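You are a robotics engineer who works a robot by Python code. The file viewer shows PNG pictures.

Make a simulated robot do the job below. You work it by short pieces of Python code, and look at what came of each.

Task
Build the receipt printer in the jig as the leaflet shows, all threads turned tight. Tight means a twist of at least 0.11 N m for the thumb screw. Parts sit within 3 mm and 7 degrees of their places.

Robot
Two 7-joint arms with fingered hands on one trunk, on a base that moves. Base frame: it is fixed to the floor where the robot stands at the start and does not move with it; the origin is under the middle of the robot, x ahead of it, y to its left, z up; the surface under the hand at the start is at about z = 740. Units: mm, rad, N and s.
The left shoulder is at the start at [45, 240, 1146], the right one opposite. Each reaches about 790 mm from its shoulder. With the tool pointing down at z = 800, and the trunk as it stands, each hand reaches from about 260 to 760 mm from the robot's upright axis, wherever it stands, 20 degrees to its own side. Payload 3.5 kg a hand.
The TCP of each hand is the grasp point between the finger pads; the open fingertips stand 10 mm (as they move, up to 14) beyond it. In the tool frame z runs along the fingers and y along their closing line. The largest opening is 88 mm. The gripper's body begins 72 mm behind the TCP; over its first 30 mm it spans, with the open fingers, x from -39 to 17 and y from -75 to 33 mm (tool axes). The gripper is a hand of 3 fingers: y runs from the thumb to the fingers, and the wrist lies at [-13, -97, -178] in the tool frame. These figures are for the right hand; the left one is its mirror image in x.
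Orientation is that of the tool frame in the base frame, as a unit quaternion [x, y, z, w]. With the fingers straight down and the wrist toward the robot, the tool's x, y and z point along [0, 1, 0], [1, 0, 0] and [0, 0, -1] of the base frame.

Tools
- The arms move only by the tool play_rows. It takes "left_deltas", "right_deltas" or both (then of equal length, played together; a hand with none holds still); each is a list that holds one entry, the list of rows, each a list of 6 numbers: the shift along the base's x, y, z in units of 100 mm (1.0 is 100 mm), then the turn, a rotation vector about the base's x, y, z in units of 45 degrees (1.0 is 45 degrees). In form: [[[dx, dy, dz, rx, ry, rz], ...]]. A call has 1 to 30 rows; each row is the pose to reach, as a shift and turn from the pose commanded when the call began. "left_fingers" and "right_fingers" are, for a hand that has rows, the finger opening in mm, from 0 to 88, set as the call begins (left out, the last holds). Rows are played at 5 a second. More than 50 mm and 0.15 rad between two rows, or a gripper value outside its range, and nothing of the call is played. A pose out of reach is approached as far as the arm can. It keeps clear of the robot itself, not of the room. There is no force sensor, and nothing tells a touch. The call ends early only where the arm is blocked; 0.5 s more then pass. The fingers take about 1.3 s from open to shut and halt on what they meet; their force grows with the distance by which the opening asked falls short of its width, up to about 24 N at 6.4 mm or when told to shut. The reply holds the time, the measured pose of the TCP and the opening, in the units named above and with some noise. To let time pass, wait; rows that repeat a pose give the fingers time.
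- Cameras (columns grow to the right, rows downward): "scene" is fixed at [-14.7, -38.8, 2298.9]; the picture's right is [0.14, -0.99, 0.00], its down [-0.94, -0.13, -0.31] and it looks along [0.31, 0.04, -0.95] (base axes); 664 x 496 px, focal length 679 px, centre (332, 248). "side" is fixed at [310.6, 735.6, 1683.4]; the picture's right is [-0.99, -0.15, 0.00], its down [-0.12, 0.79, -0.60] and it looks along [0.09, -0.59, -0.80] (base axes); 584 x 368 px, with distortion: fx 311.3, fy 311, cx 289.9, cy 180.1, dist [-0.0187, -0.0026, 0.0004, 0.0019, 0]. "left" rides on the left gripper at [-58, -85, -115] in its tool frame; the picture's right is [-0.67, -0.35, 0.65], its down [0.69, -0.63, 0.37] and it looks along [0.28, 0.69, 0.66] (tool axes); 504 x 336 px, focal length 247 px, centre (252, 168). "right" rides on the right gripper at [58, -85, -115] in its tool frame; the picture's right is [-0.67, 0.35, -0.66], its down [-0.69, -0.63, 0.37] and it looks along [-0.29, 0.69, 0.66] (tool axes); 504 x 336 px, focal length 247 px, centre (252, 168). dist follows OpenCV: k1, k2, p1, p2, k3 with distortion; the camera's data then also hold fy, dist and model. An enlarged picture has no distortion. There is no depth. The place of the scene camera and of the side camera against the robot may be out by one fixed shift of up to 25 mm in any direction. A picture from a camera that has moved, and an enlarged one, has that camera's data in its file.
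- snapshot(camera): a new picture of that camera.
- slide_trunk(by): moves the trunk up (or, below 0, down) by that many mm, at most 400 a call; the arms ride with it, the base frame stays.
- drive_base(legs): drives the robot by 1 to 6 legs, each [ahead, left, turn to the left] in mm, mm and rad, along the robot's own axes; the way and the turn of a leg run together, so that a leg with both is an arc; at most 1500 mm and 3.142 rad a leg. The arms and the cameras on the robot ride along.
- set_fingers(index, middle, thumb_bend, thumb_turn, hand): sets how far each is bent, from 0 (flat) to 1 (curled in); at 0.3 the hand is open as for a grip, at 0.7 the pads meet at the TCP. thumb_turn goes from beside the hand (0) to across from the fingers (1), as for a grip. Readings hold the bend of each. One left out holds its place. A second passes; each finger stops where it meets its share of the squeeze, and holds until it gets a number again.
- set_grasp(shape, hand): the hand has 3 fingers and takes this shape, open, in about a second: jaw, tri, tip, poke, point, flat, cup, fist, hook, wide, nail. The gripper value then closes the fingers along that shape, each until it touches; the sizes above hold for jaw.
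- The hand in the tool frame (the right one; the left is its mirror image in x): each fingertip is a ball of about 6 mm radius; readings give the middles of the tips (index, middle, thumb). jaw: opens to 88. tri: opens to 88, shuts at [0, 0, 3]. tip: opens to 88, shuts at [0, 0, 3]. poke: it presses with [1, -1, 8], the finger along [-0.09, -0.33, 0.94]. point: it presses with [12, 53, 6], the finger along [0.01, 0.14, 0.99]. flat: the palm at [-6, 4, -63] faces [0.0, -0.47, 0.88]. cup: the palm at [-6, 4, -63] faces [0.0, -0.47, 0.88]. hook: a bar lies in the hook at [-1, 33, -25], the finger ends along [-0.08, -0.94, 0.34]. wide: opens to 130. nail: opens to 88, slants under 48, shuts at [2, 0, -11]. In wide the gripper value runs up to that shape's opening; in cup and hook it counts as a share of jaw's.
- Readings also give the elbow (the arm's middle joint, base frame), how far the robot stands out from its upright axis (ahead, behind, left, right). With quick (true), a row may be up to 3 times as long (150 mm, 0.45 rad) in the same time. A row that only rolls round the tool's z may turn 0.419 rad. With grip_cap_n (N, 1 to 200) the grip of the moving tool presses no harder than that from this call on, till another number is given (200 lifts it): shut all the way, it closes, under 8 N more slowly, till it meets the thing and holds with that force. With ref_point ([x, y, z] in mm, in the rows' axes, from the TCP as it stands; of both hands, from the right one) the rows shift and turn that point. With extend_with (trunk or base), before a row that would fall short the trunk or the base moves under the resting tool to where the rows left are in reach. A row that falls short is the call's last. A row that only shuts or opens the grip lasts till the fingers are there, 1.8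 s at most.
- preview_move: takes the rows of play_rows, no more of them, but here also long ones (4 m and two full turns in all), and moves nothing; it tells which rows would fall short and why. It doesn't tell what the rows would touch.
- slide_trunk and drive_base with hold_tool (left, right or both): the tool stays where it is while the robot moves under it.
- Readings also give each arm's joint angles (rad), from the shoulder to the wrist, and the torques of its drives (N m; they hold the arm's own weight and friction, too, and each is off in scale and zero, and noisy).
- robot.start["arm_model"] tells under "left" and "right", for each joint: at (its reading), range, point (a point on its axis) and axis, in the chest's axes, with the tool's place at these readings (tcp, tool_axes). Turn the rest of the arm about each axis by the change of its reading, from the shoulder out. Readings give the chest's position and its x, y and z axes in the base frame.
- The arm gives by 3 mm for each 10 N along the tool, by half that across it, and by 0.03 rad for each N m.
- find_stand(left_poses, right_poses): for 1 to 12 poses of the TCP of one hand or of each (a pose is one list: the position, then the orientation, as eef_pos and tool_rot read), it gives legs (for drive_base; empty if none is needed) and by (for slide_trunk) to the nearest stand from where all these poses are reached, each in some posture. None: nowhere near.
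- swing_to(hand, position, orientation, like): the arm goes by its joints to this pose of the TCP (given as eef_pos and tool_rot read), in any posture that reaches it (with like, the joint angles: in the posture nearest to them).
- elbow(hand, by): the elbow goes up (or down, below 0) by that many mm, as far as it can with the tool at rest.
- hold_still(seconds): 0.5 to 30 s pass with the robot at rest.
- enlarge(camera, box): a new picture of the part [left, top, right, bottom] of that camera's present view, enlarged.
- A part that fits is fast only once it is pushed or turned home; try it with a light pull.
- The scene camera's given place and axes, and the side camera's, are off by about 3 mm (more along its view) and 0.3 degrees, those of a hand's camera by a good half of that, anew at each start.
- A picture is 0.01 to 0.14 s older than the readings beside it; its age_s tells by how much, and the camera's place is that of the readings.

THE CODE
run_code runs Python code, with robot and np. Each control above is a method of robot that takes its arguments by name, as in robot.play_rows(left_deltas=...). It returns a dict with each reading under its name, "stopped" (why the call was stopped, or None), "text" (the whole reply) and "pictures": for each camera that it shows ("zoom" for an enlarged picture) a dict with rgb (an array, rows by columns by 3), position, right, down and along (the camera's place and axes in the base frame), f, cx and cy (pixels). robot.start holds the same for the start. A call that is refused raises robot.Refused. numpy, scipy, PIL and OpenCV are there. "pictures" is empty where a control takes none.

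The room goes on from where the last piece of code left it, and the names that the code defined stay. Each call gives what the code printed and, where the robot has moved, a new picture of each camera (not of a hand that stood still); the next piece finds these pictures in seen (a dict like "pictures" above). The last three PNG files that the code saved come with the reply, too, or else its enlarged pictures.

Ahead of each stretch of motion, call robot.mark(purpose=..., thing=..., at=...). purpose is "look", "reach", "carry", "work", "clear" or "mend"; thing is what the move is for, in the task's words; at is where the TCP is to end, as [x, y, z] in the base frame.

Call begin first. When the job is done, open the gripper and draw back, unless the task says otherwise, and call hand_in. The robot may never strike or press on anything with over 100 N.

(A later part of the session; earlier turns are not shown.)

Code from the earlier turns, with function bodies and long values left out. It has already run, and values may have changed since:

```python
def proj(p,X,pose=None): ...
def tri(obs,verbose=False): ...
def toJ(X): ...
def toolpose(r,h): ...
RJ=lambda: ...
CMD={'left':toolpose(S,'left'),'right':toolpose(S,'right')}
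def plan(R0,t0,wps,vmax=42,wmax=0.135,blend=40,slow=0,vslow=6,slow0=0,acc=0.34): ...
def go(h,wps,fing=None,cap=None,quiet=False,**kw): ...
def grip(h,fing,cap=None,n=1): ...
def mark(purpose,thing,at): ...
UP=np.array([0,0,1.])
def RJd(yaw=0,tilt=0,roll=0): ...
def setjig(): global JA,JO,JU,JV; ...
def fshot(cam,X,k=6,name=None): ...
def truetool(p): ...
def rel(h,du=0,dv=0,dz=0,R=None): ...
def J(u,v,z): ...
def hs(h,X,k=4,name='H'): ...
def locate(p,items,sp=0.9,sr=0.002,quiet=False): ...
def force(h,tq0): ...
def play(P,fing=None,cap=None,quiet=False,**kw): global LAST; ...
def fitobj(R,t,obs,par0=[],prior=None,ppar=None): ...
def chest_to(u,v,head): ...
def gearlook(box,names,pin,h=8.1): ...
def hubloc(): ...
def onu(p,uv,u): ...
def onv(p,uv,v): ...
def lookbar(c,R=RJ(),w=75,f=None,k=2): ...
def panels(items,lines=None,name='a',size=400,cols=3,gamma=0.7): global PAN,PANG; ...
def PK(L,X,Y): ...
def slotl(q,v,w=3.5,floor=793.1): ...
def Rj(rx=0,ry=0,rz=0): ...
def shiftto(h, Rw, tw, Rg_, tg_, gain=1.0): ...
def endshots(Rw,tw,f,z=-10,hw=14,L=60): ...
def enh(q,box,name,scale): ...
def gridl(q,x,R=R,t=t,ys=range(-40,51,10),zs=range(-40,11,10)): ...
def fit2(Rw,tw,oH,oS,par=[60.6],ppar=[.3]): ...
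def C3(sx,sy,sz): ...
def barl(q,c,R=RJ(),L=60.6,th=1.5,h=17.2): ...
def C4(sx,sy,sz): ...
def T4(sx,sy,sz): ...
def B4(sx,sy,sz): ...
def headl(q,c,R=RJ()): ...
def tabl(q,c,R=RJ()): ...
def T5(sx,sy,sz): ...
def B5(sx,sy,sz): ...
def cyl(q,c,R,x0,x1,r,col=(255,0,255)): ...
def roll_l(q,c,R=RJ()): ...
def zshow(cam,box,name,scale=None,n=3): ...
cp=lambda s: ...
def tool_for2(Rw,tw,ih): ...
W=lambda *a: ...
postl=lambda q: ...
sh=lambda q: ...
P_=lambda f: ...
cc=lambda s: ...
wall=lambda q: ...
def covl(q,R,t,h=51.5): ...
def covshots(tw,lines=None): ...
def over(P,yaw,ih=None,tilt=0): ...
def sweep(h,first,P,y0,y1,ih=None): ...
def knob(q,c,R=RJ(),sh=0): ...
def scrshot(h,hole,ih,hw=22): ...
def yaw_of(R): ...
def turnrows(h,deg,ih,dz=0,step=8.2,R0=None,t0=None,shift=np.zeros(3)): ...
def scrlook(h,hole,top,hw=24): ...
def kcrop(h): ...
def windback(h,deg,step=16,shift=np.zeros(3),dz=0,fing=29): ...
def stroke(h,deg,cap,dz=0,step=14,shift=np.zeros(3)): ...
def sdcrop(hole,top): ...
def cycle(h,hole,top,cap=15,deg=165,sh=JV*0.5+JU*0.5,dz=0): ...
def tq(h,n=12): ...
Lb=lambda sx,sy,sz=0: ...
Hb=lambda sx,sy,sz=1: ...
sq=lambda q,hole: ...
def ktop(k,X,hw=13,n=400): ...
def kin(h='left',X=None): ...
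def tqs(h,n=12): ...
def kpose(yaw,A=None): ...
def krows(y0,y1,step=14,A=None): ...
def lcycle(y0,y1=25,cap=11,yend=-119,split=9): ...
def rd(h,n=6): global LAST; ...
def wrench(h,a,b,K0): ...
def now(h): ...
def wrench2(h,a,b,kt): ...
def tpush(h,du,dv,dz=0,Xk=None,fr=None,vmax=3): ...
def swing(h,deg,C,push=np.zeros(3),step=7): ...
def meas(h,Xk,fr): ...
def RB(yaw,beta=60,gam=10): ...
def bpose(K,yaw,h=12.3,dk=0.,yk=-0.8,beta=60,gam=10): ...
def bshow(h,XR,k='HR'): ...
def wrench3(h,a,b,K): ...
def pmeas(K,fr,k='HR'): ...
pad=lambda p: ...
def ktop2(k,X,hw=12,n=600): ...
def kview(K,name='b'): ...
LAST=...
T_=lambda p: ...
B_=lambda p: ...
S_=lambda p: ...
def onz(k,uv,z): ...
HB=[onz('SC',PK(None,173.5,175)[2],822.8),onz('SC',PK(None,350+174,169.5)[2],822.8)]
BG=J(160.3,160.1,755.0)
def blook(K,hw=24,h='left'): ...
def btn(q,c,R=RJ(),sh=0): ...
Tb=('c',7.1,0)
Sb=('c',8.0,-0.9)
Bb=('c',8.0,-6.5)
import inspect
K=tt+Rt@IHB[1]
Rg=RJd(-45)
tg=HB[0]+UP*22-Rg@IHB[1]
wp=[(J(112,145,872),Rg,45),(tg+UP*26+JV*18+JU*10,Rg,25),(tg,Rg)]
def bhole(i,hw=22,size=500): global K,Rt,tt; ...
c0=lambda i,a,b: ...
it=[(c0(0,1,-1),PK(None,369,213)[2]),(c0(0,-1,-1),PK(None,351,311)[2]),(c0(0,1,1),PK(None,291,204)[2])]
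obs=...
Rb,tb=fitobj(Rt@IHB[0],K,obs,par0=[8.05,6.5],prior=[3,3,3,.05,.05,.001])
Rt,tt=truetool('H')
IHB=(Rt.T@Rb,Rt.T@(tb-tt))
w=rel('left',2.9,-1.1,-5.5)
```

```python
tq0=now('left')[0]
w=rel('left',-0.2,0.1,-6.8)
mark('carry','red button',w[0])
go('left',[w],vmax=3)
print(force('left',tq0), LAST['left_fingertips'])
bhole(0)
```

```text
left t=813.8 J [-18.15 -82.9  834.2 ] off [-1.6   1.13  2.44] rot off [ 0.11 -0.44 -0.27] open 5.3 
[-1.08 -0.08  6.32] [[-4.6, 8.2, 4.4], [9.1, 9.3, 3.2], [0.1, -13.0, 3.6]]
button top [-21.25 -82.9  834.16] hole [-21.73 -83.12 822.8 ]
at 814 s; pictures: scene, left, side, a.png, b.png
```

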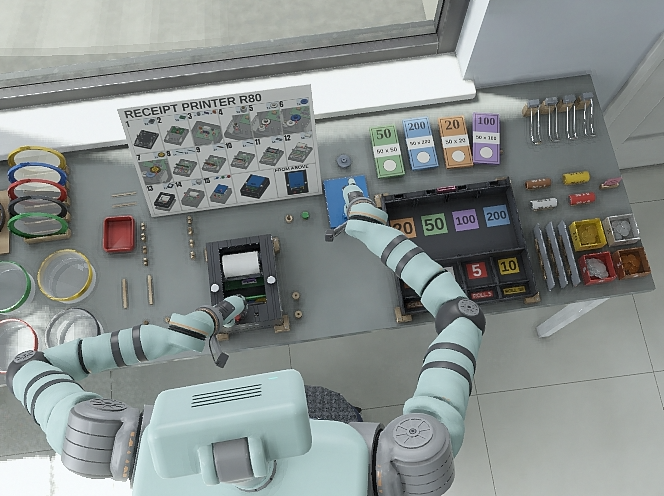

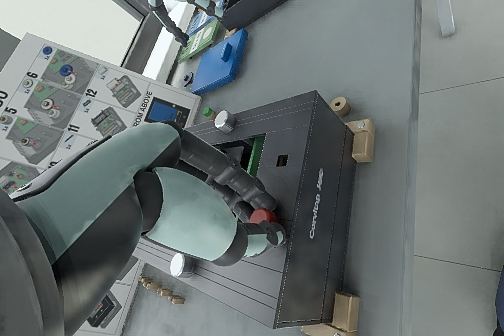

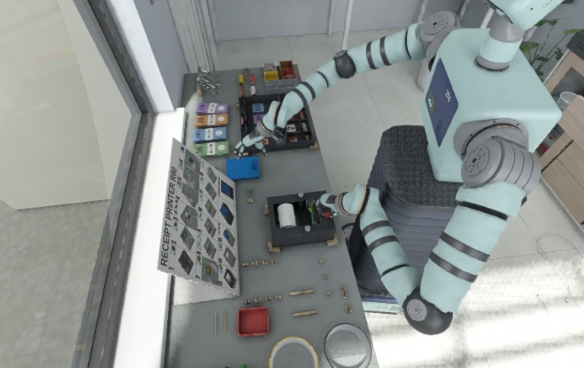

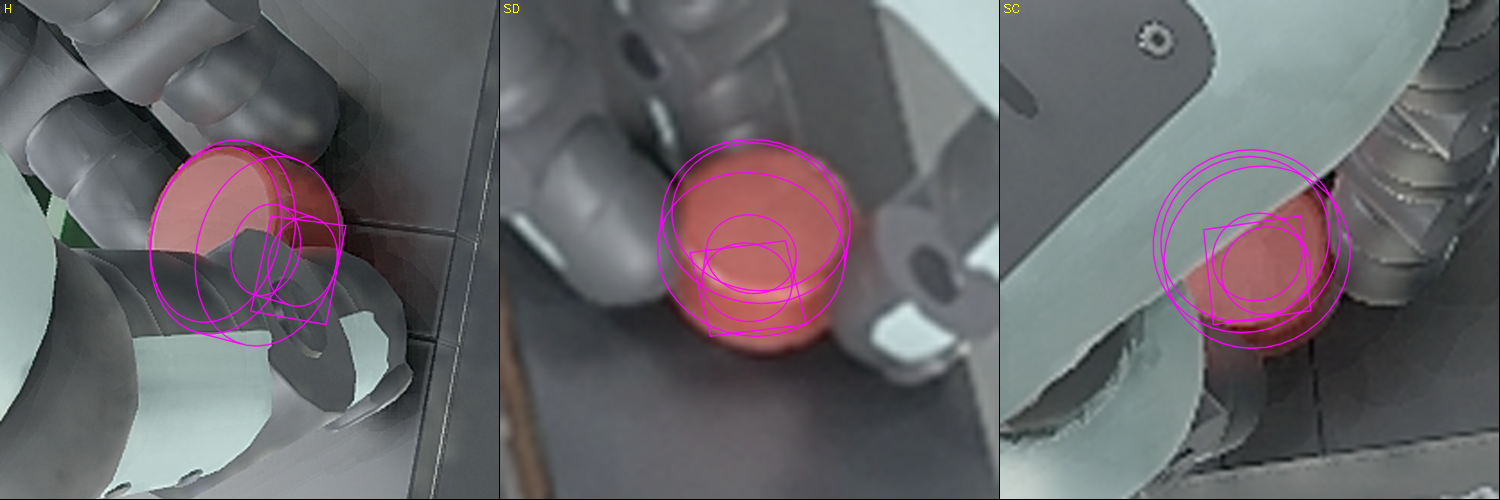

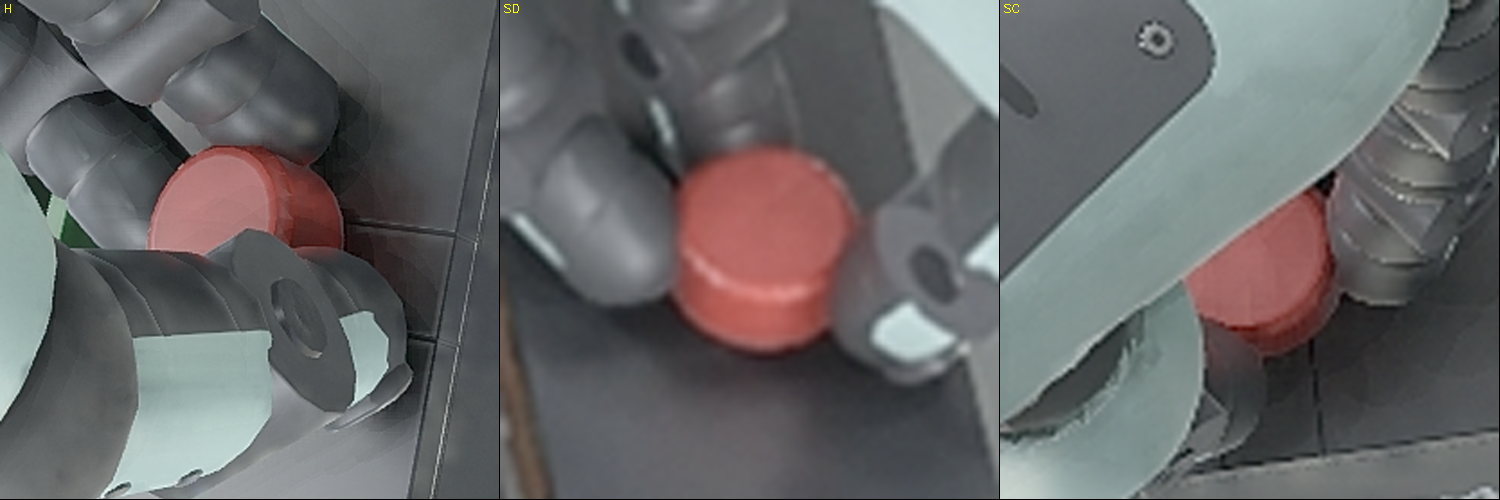

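```python
locate('H',[(c0(0,1,-1),PK(None,344,222)[2])],quiet=False)
obs=[PK(Tb,154,230),PK(Tb,178,178),PK(Tb,228,151),PK(Tb,262,175),PK(Tb,272,215),
     PK(Bb,343,225),PK(Bb,330,187),PK(Bb,308,168),PK(Sb,148,240),PK(Sb,235,145),
     PK(Sb,768,146),PK(Sb,677,215),PK(Sb,855,218),PK(Sb,705,166),PK(Sb,830,166),PK(Bb,765,353),PK(Bb,700,328),PK(Bb,820,335),PK(Bb,672,285),
     PK(Sb,1333,255),PK(Bb,1265,355),PK(Bb,1320,325),PK(Tb,1240,325),PK(Tb,1298,302),PK(Tb,1195,305)]
Rb,tb=fitobj(Rt@IHB[0],K,obs,par0=[],prior=[3,3,3,.05,.05,.001])
zshow('scene',[208,200,232,218],'lf',scale=1.5)
```

```text
perr [-0.21 -0.1  -0.11] [0.01 0.01 0.01] res [0. 0.]
res/sigma [ 0.8  0.6  1.5 -1.3 -4.   4.   3.4  0.5  4.2 -0.2 -0.6 -2.4  0.  -1.8  1.6  5.   3.   4.1  0.5  1.1  1.3  1.6  0.3  2.  -3.2] par []
J [-21.93 -83.38 834.3 ] rot [-2.61 -2.96 -0.12]
at 814 s; pictures: lf.png
```

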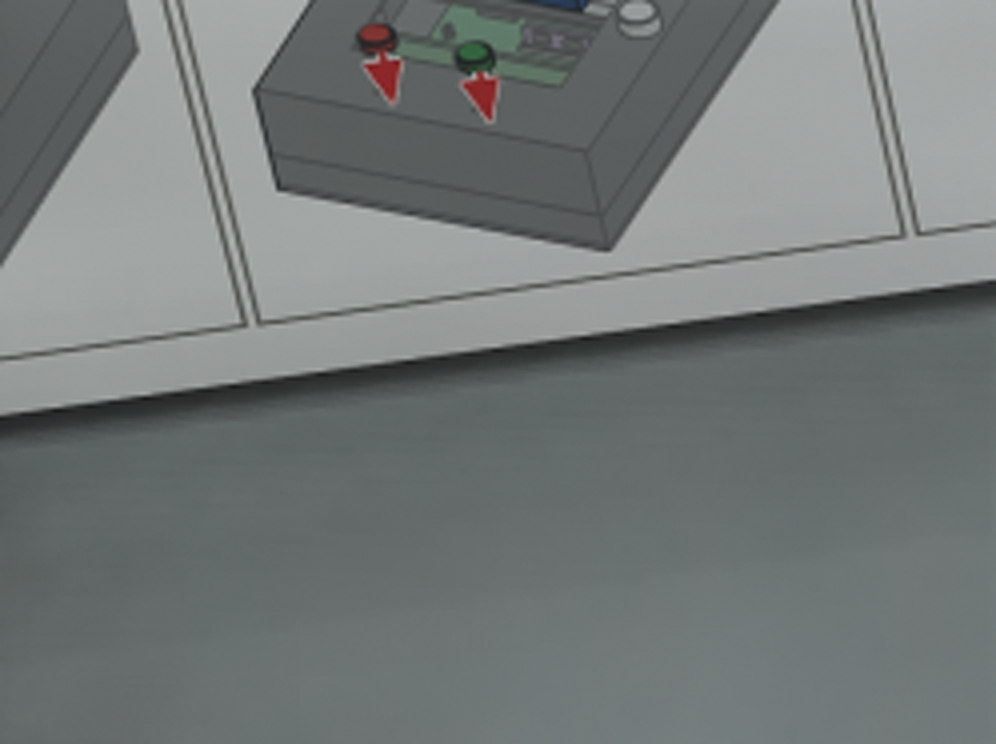

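```python
w=rel('left',0,0,3.5)
mark('clear','red button',w[0])
play({'left':[rel('left',0,0,1.0),rel('left',0,0,2.2),w]},{'left':24})
def bseat(i,hw=22,size=500,h='left',top=6.5):
    global K
    K=HB[i]+UP*top
    hs(h,K,4,'H'); fshot('side',K,6,name='SD'); fshot('scene',K,6,name='SC')
    panels([(k_,K,hw) for k_ in('H','SD','SC')],lines=lambda q: btn(q,K),size=size,name='a')
    panels([(k_,K,hw) for k_ in('H','SD','SC')],size=size,name='b')
bseat(0); print(LAST['left_fingertips'])
```

```text
left t=814.9 J [-17.21 -83.59 835.4 ] off [-0.66  0.43  0.14] rot off [ 0.08 -0.33 -0.11] open 19.6 
[[-4.9, 17.1, 3.7], [10.2, 16.8, 2.9], [0.6, -18.8, 3.6]]
at 815 s; pictures: scene, left, side, a.png, b.png
```

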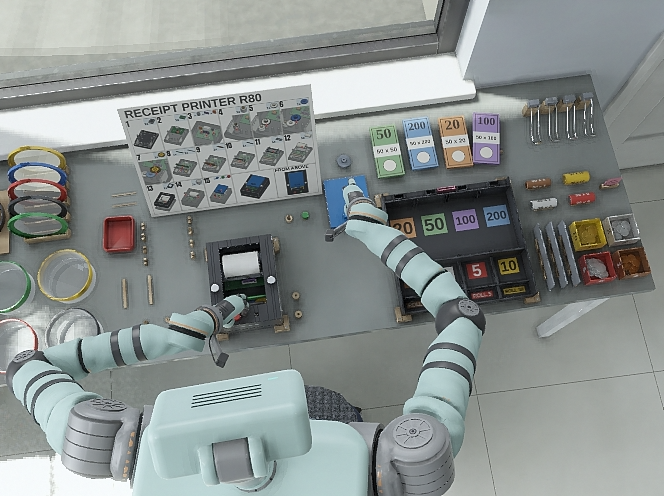

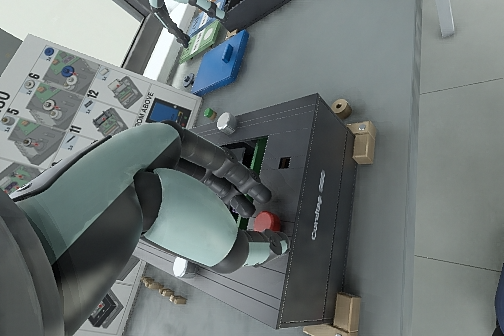

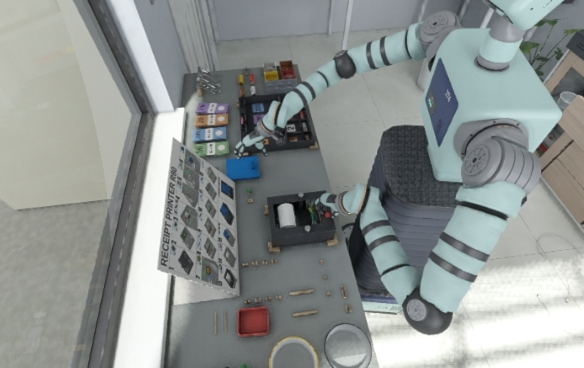

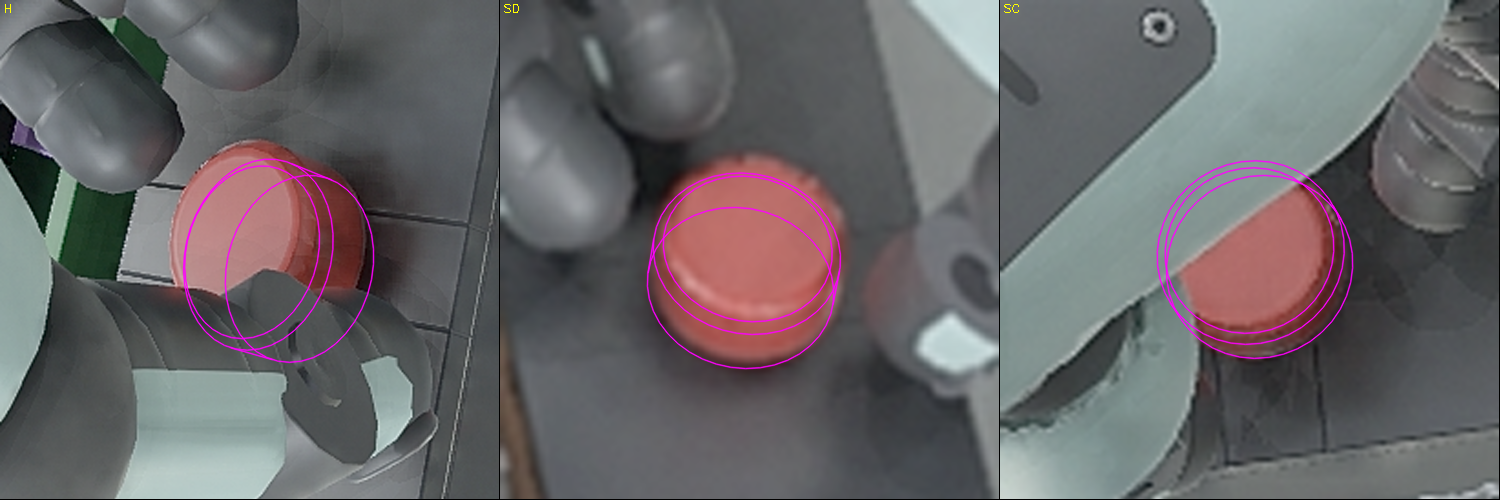

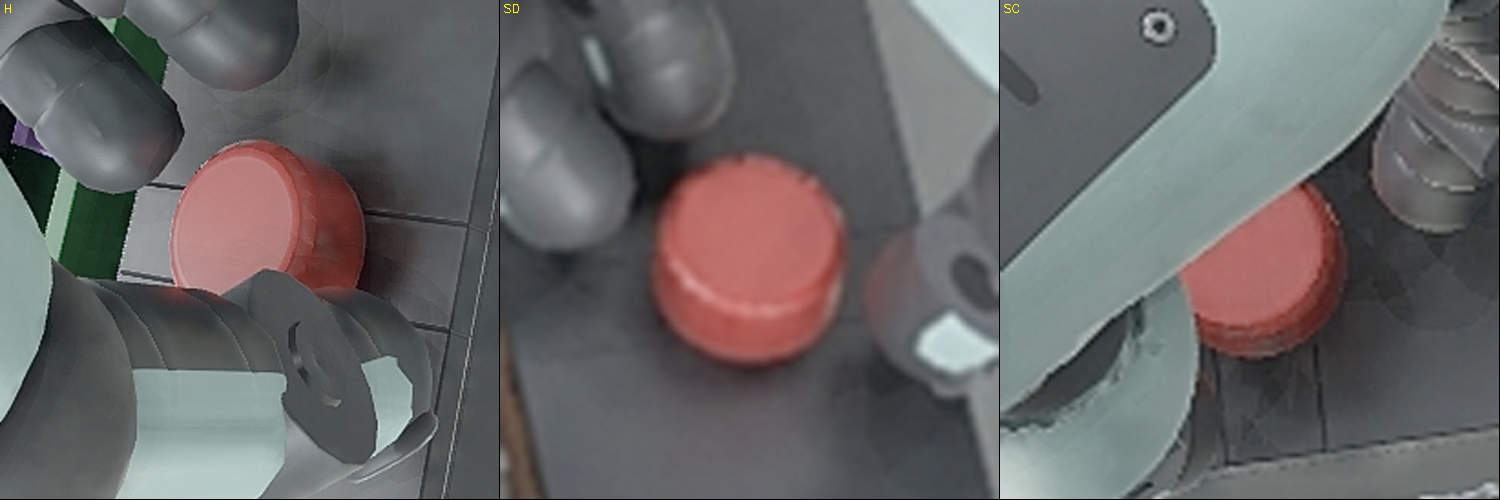

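```python
ln=lambda u,v: HB[0]+JU*u+JV*v
Rt,tt=truetool('H'); print('tool',toJ(tt))
obs=[PK(Tb,177,230),PK(Tb,200,178),PK(Tb,252,147),PK(Tb,284,175),PK(Tb,295,215),
     PK(Bb,365,235),PK(Bb,352,193),PK(Bb,330,173),PK(Sb,170,240),PK(Sb,255,140),
     PK(Sb,752,153),PK(Sb,658,228),PK(Sb,846,235),PK(Sb,688,175),PK(Sb,818,178),PK(Bb,750,366),PK(Bb,682,338),PK(Bb,810,340),PK(Bb,653,285),
     PK(Sb,1339,235),PK(Bb,1255,359),PK(Bb,1320,330),PK(Tb,1245,327),PK(Tb,1300,302),PK(Tb,1195,312)]
Rb,tb=fitobj(RJ(),K,obs,par0=[],prior=[3,3,3,.05,.05,.001])
```

```text
tool [-16.88 -84.41 835.49]
res/sigma [-0.3  0.3  5.3 -0.9 -3.8  4.5  2.7 -1.2  3.7  4.2 -0.3 -0.7  1.6 -1.6  1.2  6.9  4.4  4.2  1.1 -2.4  2.2 -0.7  0.7 -1.4  1.9] par []
J [-21.15 -83.23 831.5 ] rot [-2.09 -2.97 -0.  ]
at 815 s; pictures: none, as the robot has not moved
```

```python
Rg=RJd(-45)
def pressbtn(i,off,zc=835.0):
    P=HB[i]-Rg@np.array([0.3,-5.0,0])-RJ()@np.array([off[0],off[1],0]); P[2]=847
    mark('work',('red button','green button')[i],[P[0],P[1],840])
    c=CMD['left'][1]
    go('left',[(c+UP*8,Rg,4),(P,Rg)],vmax=10)
    P2=P.copy(); P2[2]=844.5
    play({'left':[(P,Rg),(P2,Rg)]},{'left':0},cap=200); tq0=now('left')[0]
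    P3=P.copy(); P3[2]=zc
    go('left',[(P3,Rg)],vmax=3.5); print(force('left',tq0),LAST['left_fingertips'])
    return tq0
tq0=pressbtn(0,(-0.4,0))
bseat(0); print(toJ(truetool('H')[1]))
```

```text
left t=816.2 J [-18.88 -79.76 846.6 ] off [-1.3   0.04 -0.4 ] rot off [ 0.11 -0.44 -0.17] open 24.6 
left t=817.9 J [-18.25 -79.74 843.2 ] off [-0.67  0.06 -1.3 ] rot off [ 0.11 -0.44 -0.27] open 0.0 
left t=819.3 J [-18.03 -77.61 837.8 ] off [-0.45  2.19  2.8 ] rot off [ 0.14 -0.56 -0.42] open 0.0 
[ 0.96 -0.39  8.35] [[-4.4, -3.5, 2.2], [10.3, -0.6, 2.1], [1.2, 0.8, 0.2]]
[-17.68 -78.5  837.72]
at 819 s; pictures: scene, left, side, a.png, b.png
```

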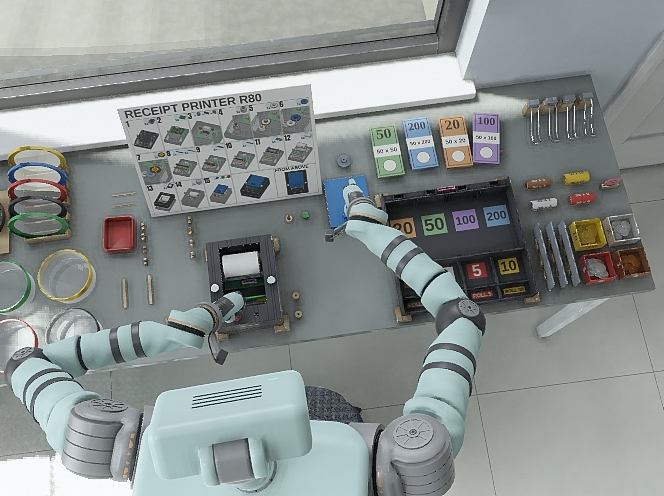

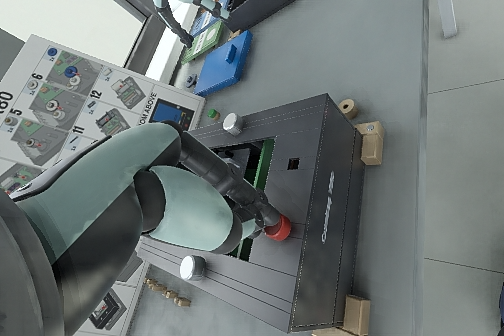

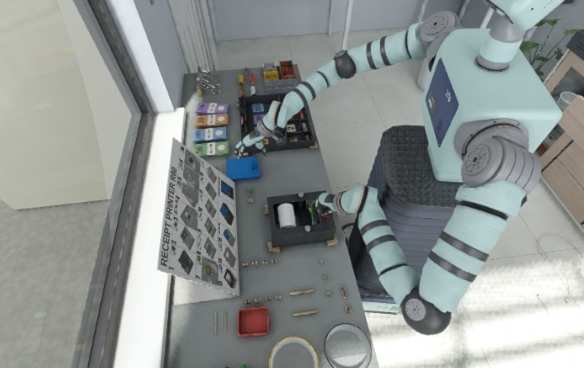

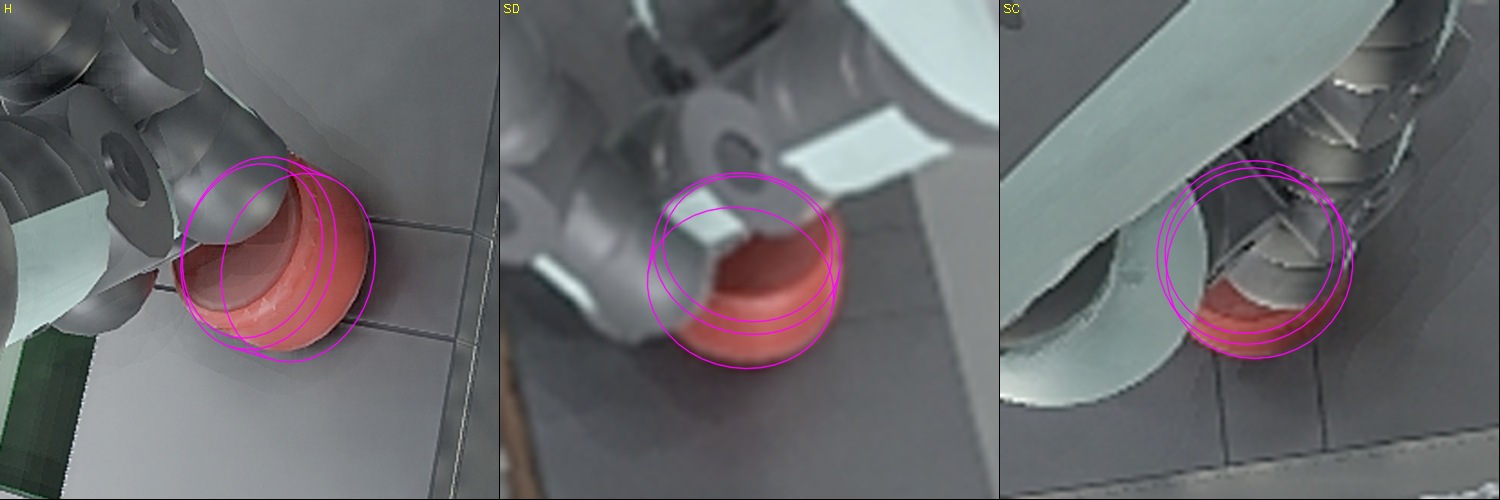

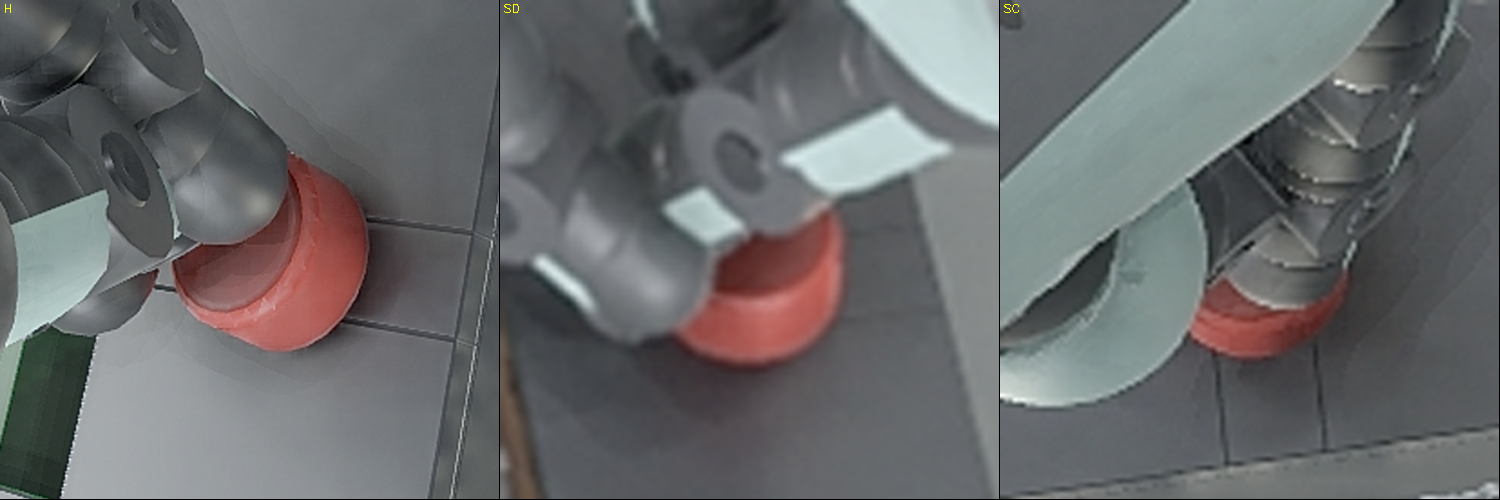

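```python
hs('left',HB[0]+UP*4,6,'H6'); hs('left',HB[1],6,'H7')
panels([('H6',HB[0]+UP*4,15),('H7',HB[1],15)],size=750,cols=2,name='b')
def L(q): return [proj(q,np.array([c0(i,a,b) for a,b in((-1,-1),(1,-1),(1,1),(-1,1),(-1,-1))])) for i in(0,1)]+btn(q,HB[0]+UP*6.6)
panels([('H6',HB[0]+UP*4,15),('H7',HB[1],15)],lines=L,size=750,cols=2,name='a')
```

```text
at 819 s; pictures: b.png, a.png
```

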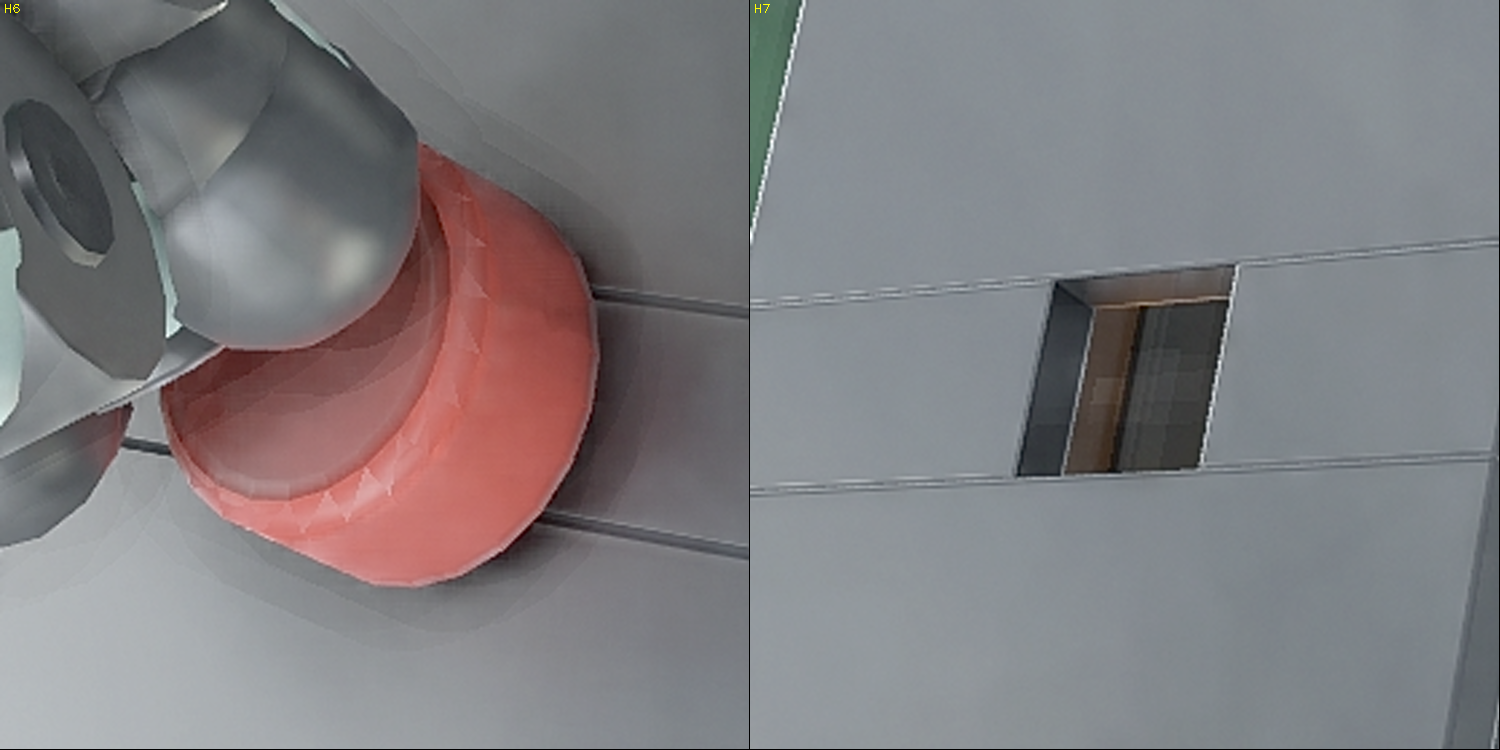

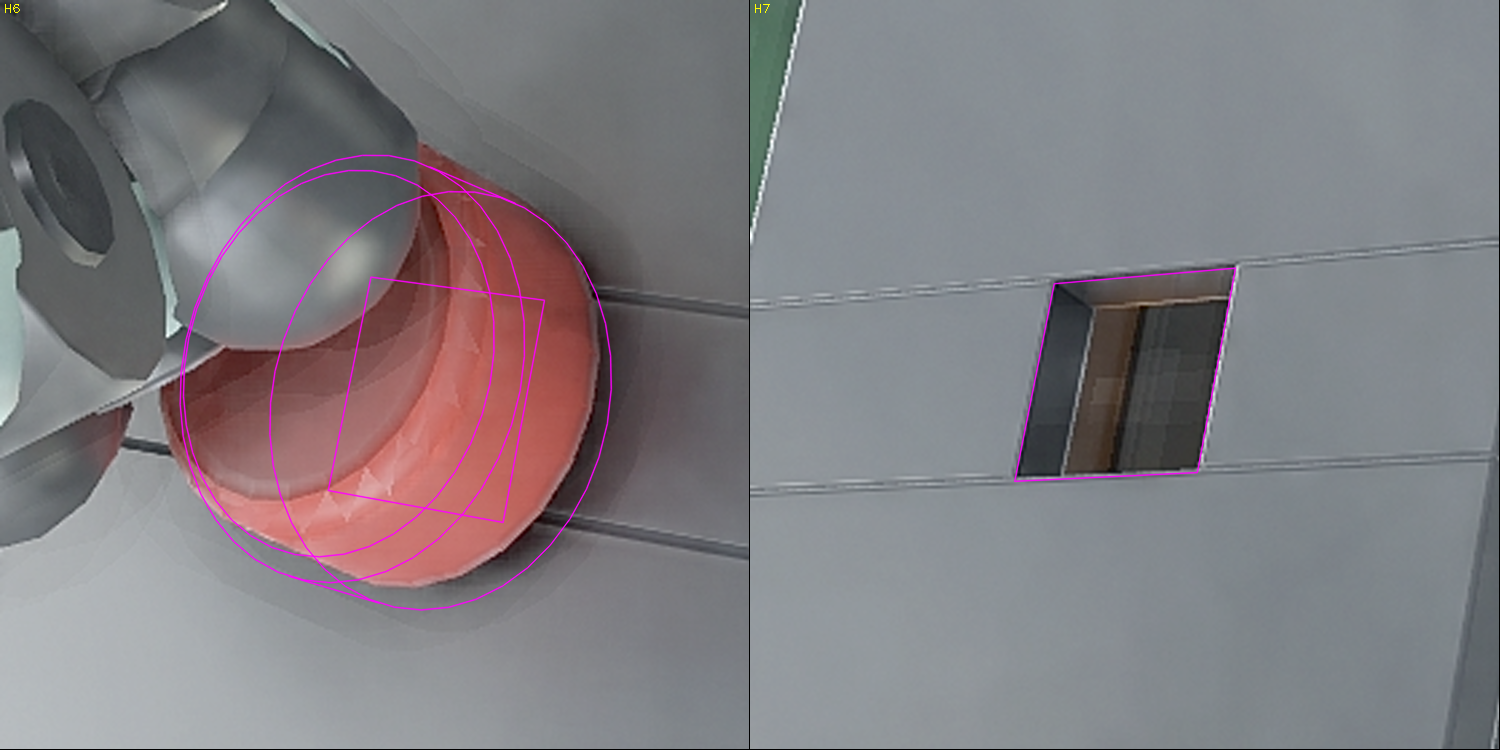

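```python
Tb2=lambda p:('c',p[0],0); Bb2=lambda p:('c',p[1],-p[2]); Sb2=lambda p:('c',p[1],-p[3])
obs=[PK(Tb2,448,280),PK(Tb2,440,350),PK(Tb2,400,430),PK(Tb2,340,483),PK(Tb2,280,499),PK(Tb2,215,480),PK(Tb2,180,435),PK(Tb2,435,205),
     PK(Bb2,598,355),PK(Bb2,583,265),PK(Bb2,545,217),PK(Bb2,580,447),PK(Bb2,537,520),PK(Bb2,460,575),PK(Bb2,410,587),PK(Bb2,372,582),
     PK(Sb2,161,395),PK(Sb2,190,483),PK(Sb2,225,520)]
obs=[o for o in obs]
Rb,tb=fitobj(RJ(),HB[0]+UP*8,obs,par0=[6.7,7.8,7,1.2],prior=[.25,.25,3,.01,.01,.001],ppar=[1,1,2,1])
HR=J(119.5,159.8,748)
fshot('scene',(HR+BG)/2,6,name='SC'); fshot('side',(HR+BG)/2,6,name='SD')
def ring(q,c,r): 
    A=np.linspace(0,2*np.pi,60); return proj(q,c+np.stack([r*np.cos(A),r*np.sin(A),0*A],1))
panels([('SC',HR,14),('SD',HR,14),('SC',BG-UP*6,14),('SD',BG-UP*6,14)],size=600,cols=2,name='b')
```

```text
res/sigma [ 0.4 -0.3 -1.2 -1.1 -0.9  0.2 -0.3  3.2 -0.4  0.1 -1.7 -0.1  0.4  0.3  0.9  0.6 -0.   0.1 -0.3] par [6.66 8.02 8.04 1.67]
J [-20.86 -83.25 831.97] rot [0.11 1.6  0.  ]
at 819 s; pictures: b.png
```

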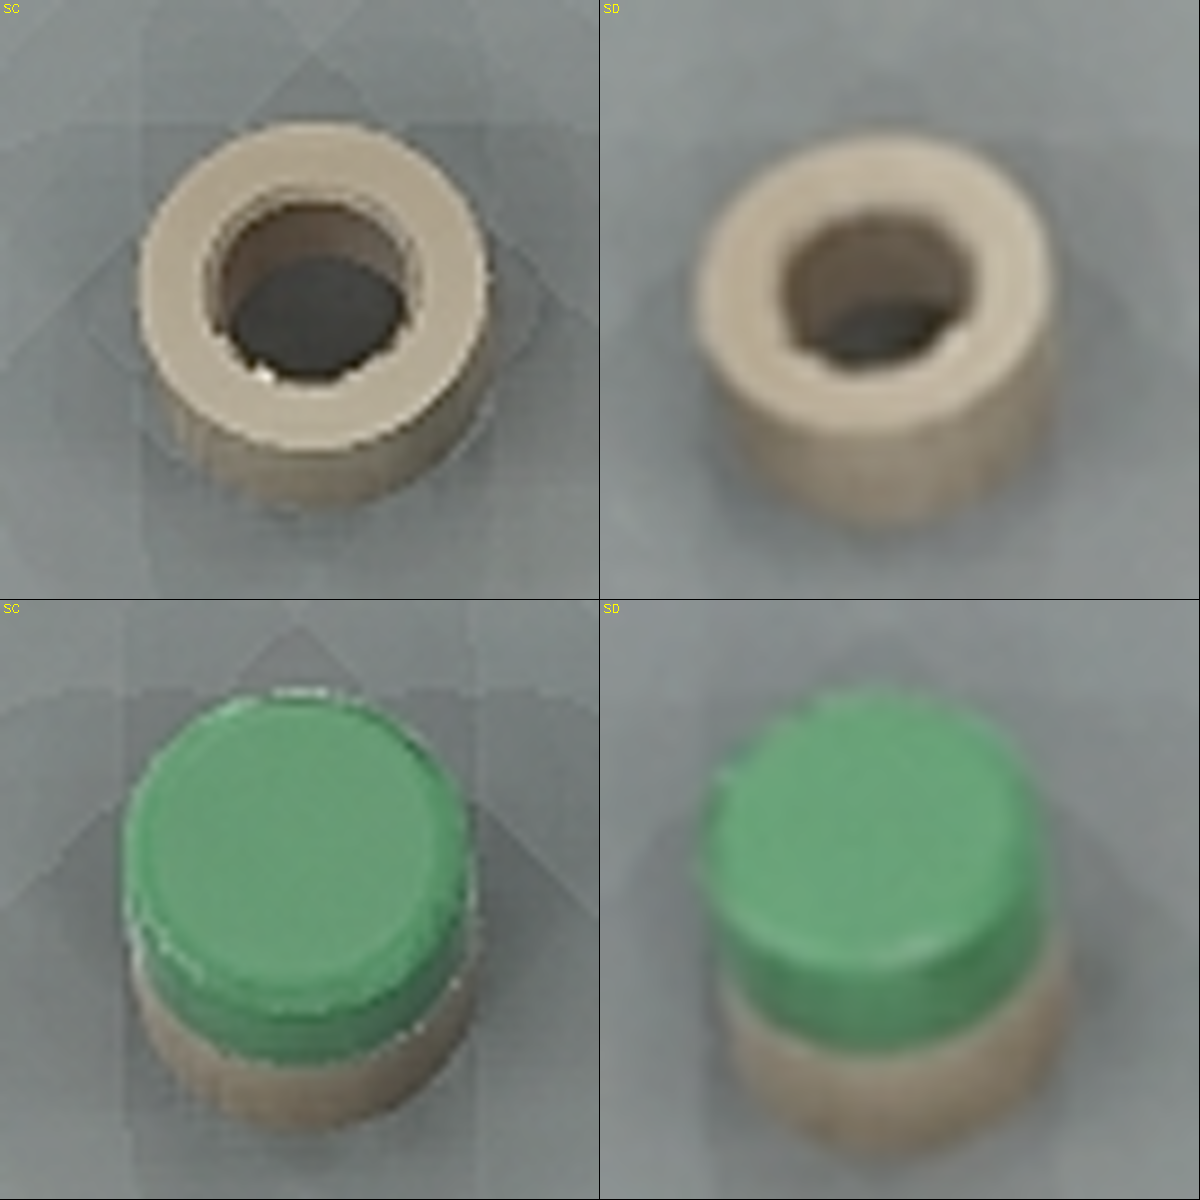

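```python
def T2(a,b): 
    A_,B_=PK(None,*a),PK(None,*b); return toJ(tri([(A_[0],A_[2]),(B_[0],B_[2])],True))
print(T2((314,287),(877,285)), T2((291,843),(868,828)))
print(T2((316,345),(883,375)))
```

```text
[559.32 148.82 748.15] res [ 0.  -0.1  0.2  0.1]
[570.94 110.73 756.18] res [ 0. -0.  0.  0.]
[120.46 160.46 748.15] [160.28 160.71 756.18]
[559.37 149.13 740.76] res [ 0.2 -0.6  0.8  0.4]
[120.18 160.6  740.76]
at 819 s; pictures: none, as the robot has not moved
```

```python
w=rel('left',-1.5,0,-5)
mark('work','red button',w[0])
go('left',[w],vmax=2.5); print(force('left',tq0),LAST['left_fingertips'])
def bl6(i):
    hs('left',HB[i]+UP*4,6,'H6'); hs('left',HB[1-i],6,'H7'); print(toJ(truetool('H6')[1]))
    def L(q): return [proj(q,np.array([c0(j,a,b) for a,b in((-1,-1),(1,-1),(1,1),(-1,1),(-1,-1))])) for j in(1-i,)]+[ring(q,HB[i]+UP*8,6.66),ring(q,HB[i],8.0),ring(q,HB[i]+UP*6.4,8.0)]
    panels([('H6',HB[i]+UP*4,15),('H7',HB[1-i],15)],lines=L,size=750,cols=2,name='a')
bl6(0)
```

```text
left t=820.4 J [-18.53 -77.88 836.7 ] off [0.55 1.92 6.7 ] rot off [ 0.17 -0.67 -0.42] open 0.0 
[ 1.08 -0.91 17.82] [[-5.7, -2.7, 0.5], [10.3, -0.6, 2.1], [1.2, 0.8, 0.2]]
[-18.82 -77.72 837.2 ]
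at 820 s; pictures: scene, side, a.png
```

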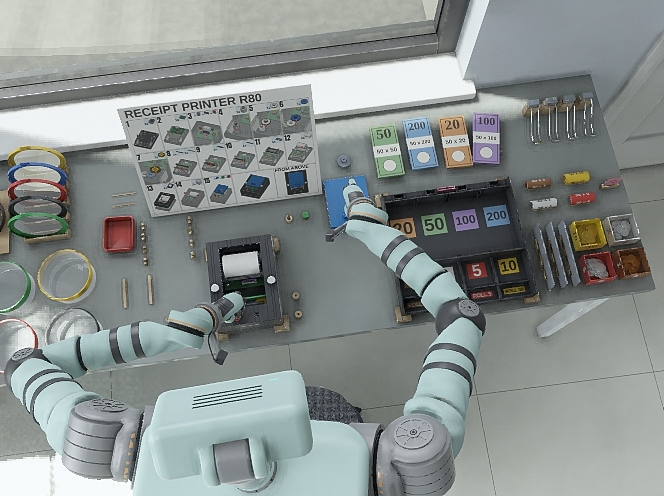

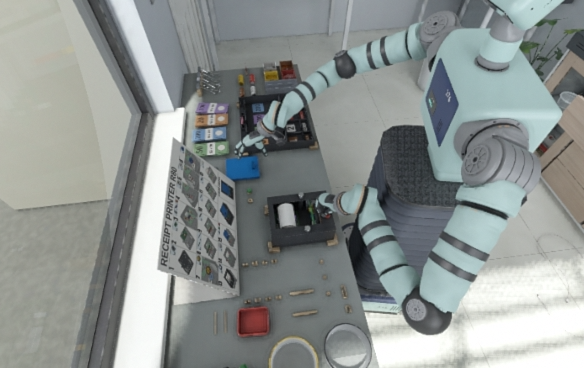

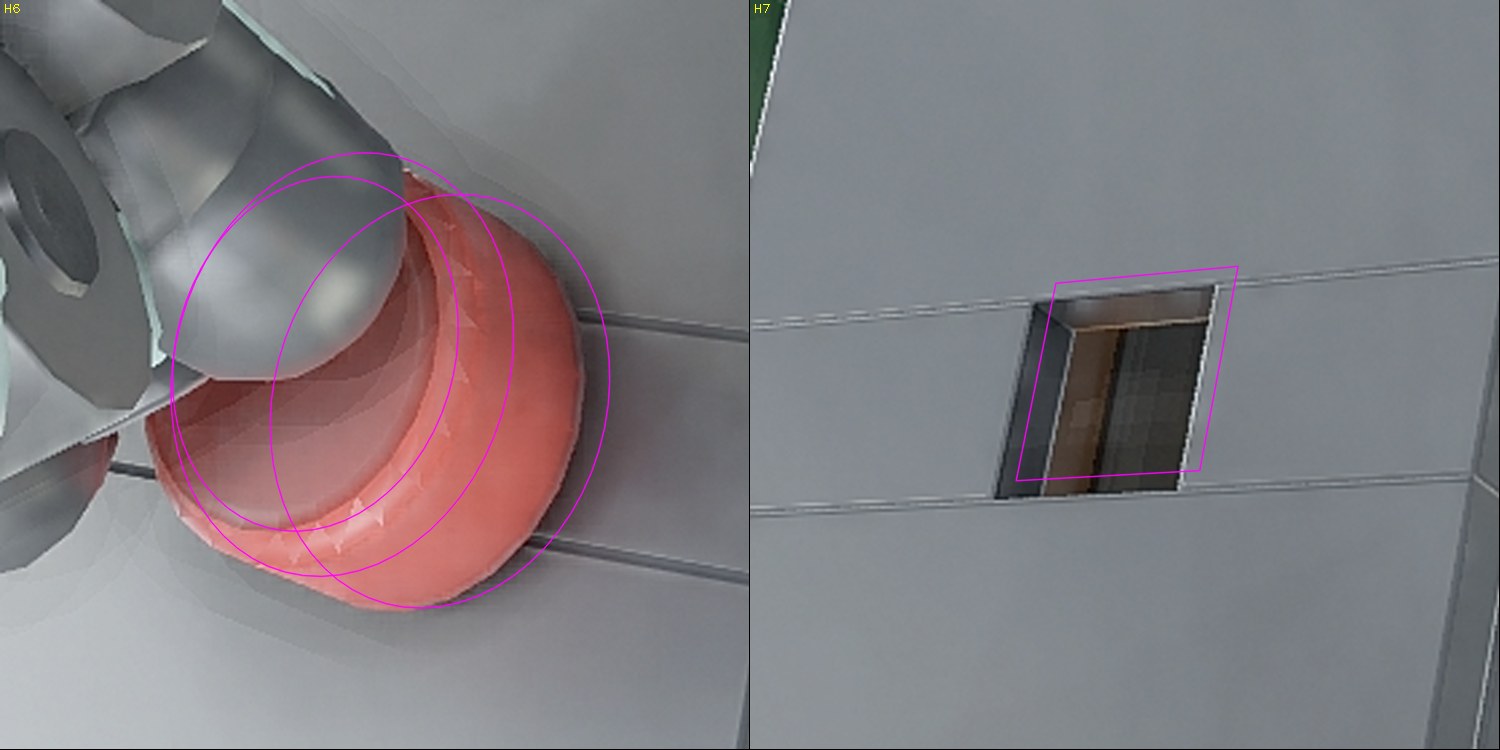

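```python
def regrip(i,off):
    P=HB[i]-Rg@np.array([1.6,-1.5,0])-RJ()@np.array([off[0],off[1],0]); P[2]=834.3
    mark('work',('red button','green button')[i],P)
    c=CMD['left'][1].copy(); c[2]=844
    go('left',[(c,Rg)],vmax=8,quiet=True)
    play({'left':[(c+UP*1,Rg),((c+P)/2*[1,1,0]+UP*845,Rg)]+plan(Rg,(c+P)/2*[1,1,0]+UP*845,[(P*[1,1,0]+UP*842,Rg,2),(P,Rg)],vmax=5)},{'left':26})
regrip(0,(-0.8,0.3))
bseat(0,top=8); bl6(0)
```

```text
left t=823.4 J [-20.12 -83.56 834.  ] off [-1.39 -0.07 -0.3 ] rot off [ 0.22 -0.42 -0.17] open 25.9 
[-20.41 -84.1  833.79]
at 823 s; pictures: scene, left, side, b.png, a.png
```

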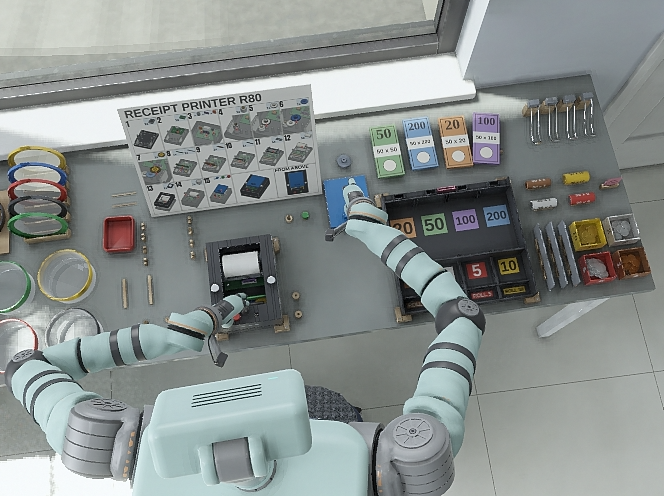

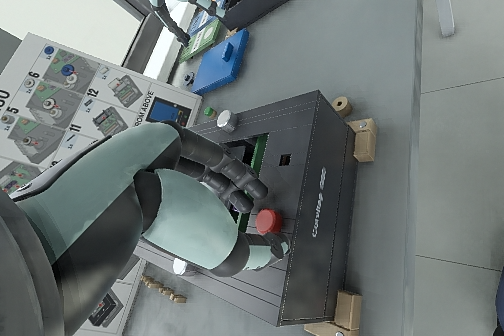

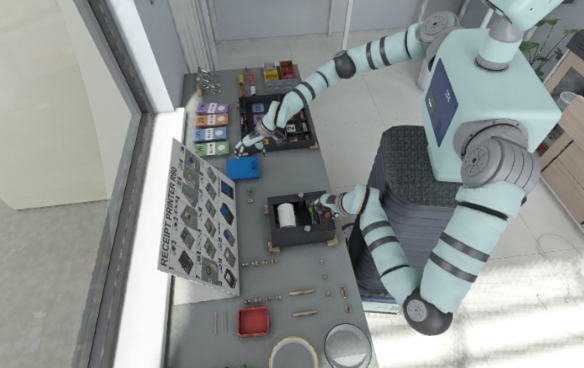

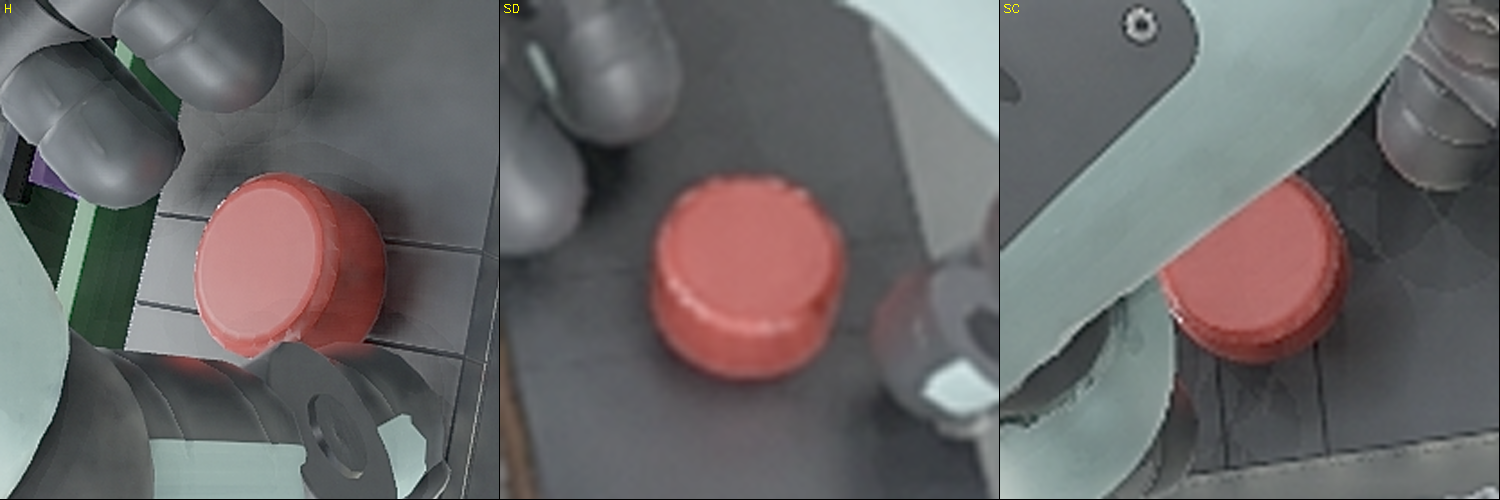

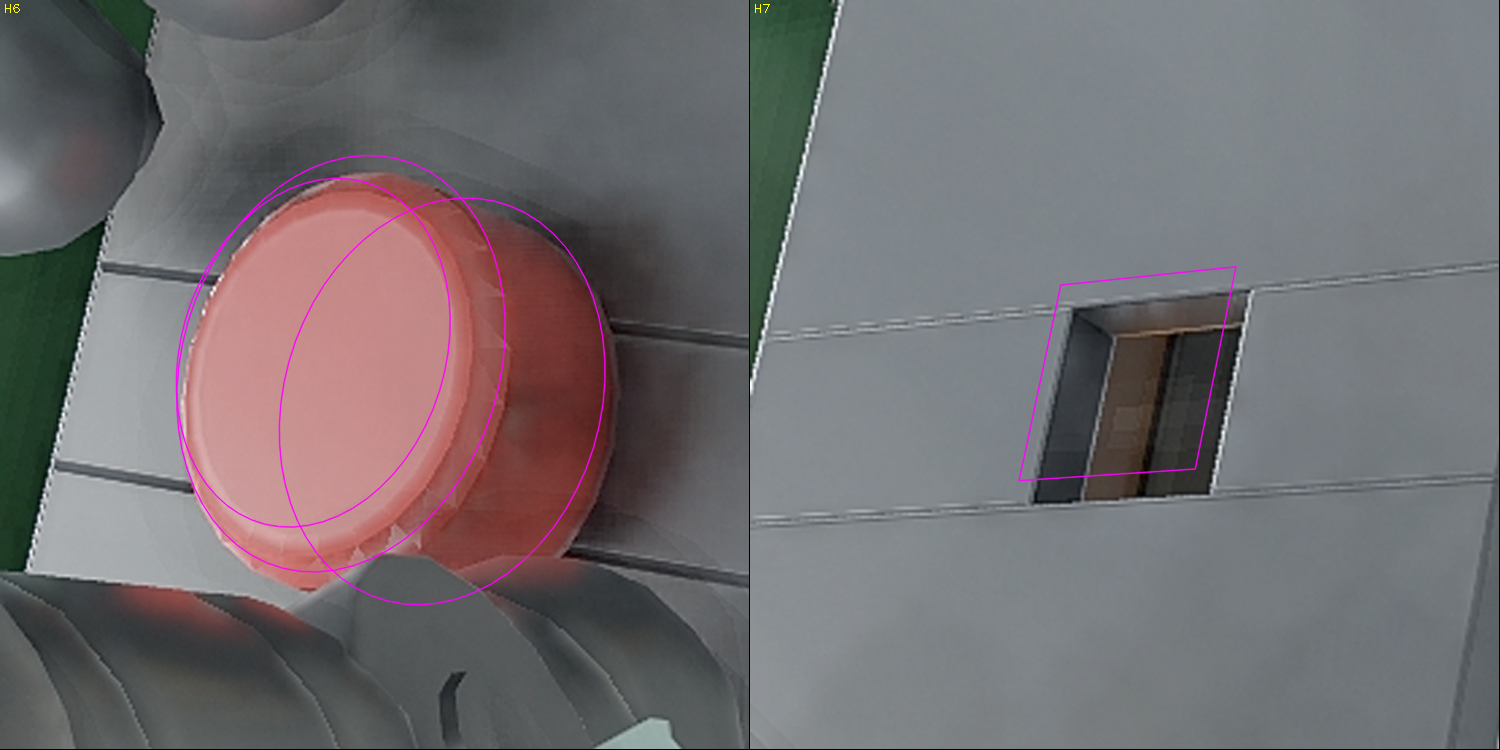

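```python
mark('work','red button',CMD['left'][1]+UP*4)
grip('left',0,cap=5); tq0=now('left')[0]; print(LAST['left_fingertips'])
go('left',[rel('left',0,0,4)],vmax=2); print(force('left',tq0),LAST['left_fingertips'])
bl6(0)
```

```text
left t=824.8 J [-20.33 -83.92 834.2 ] off [-1.6  -0.43 -0.1 ] rot off [ 0.08 -0.33 -0.11] open 9.6 
[[-6.3, 9.1, 3.0], [8.7, 9.4, 4.0], [-0.2, -11.0, 1.0]]
left t=826.2 J [-20.33 -81.83 838.3 ] off [-1.6   1.66  0.  ] rot off [ 0.08 -0.33 -0.11] open 7.4 
[ 0.34  0.96 -0.29] [[-4.6, 5.8, 1.8], [9.2, 6.9, 2.8], [-0.3, -7.4, 1.8]]
[-20.95 -82.33 838.08]
at 826 s; pictures: scene, left, side, a.png
```

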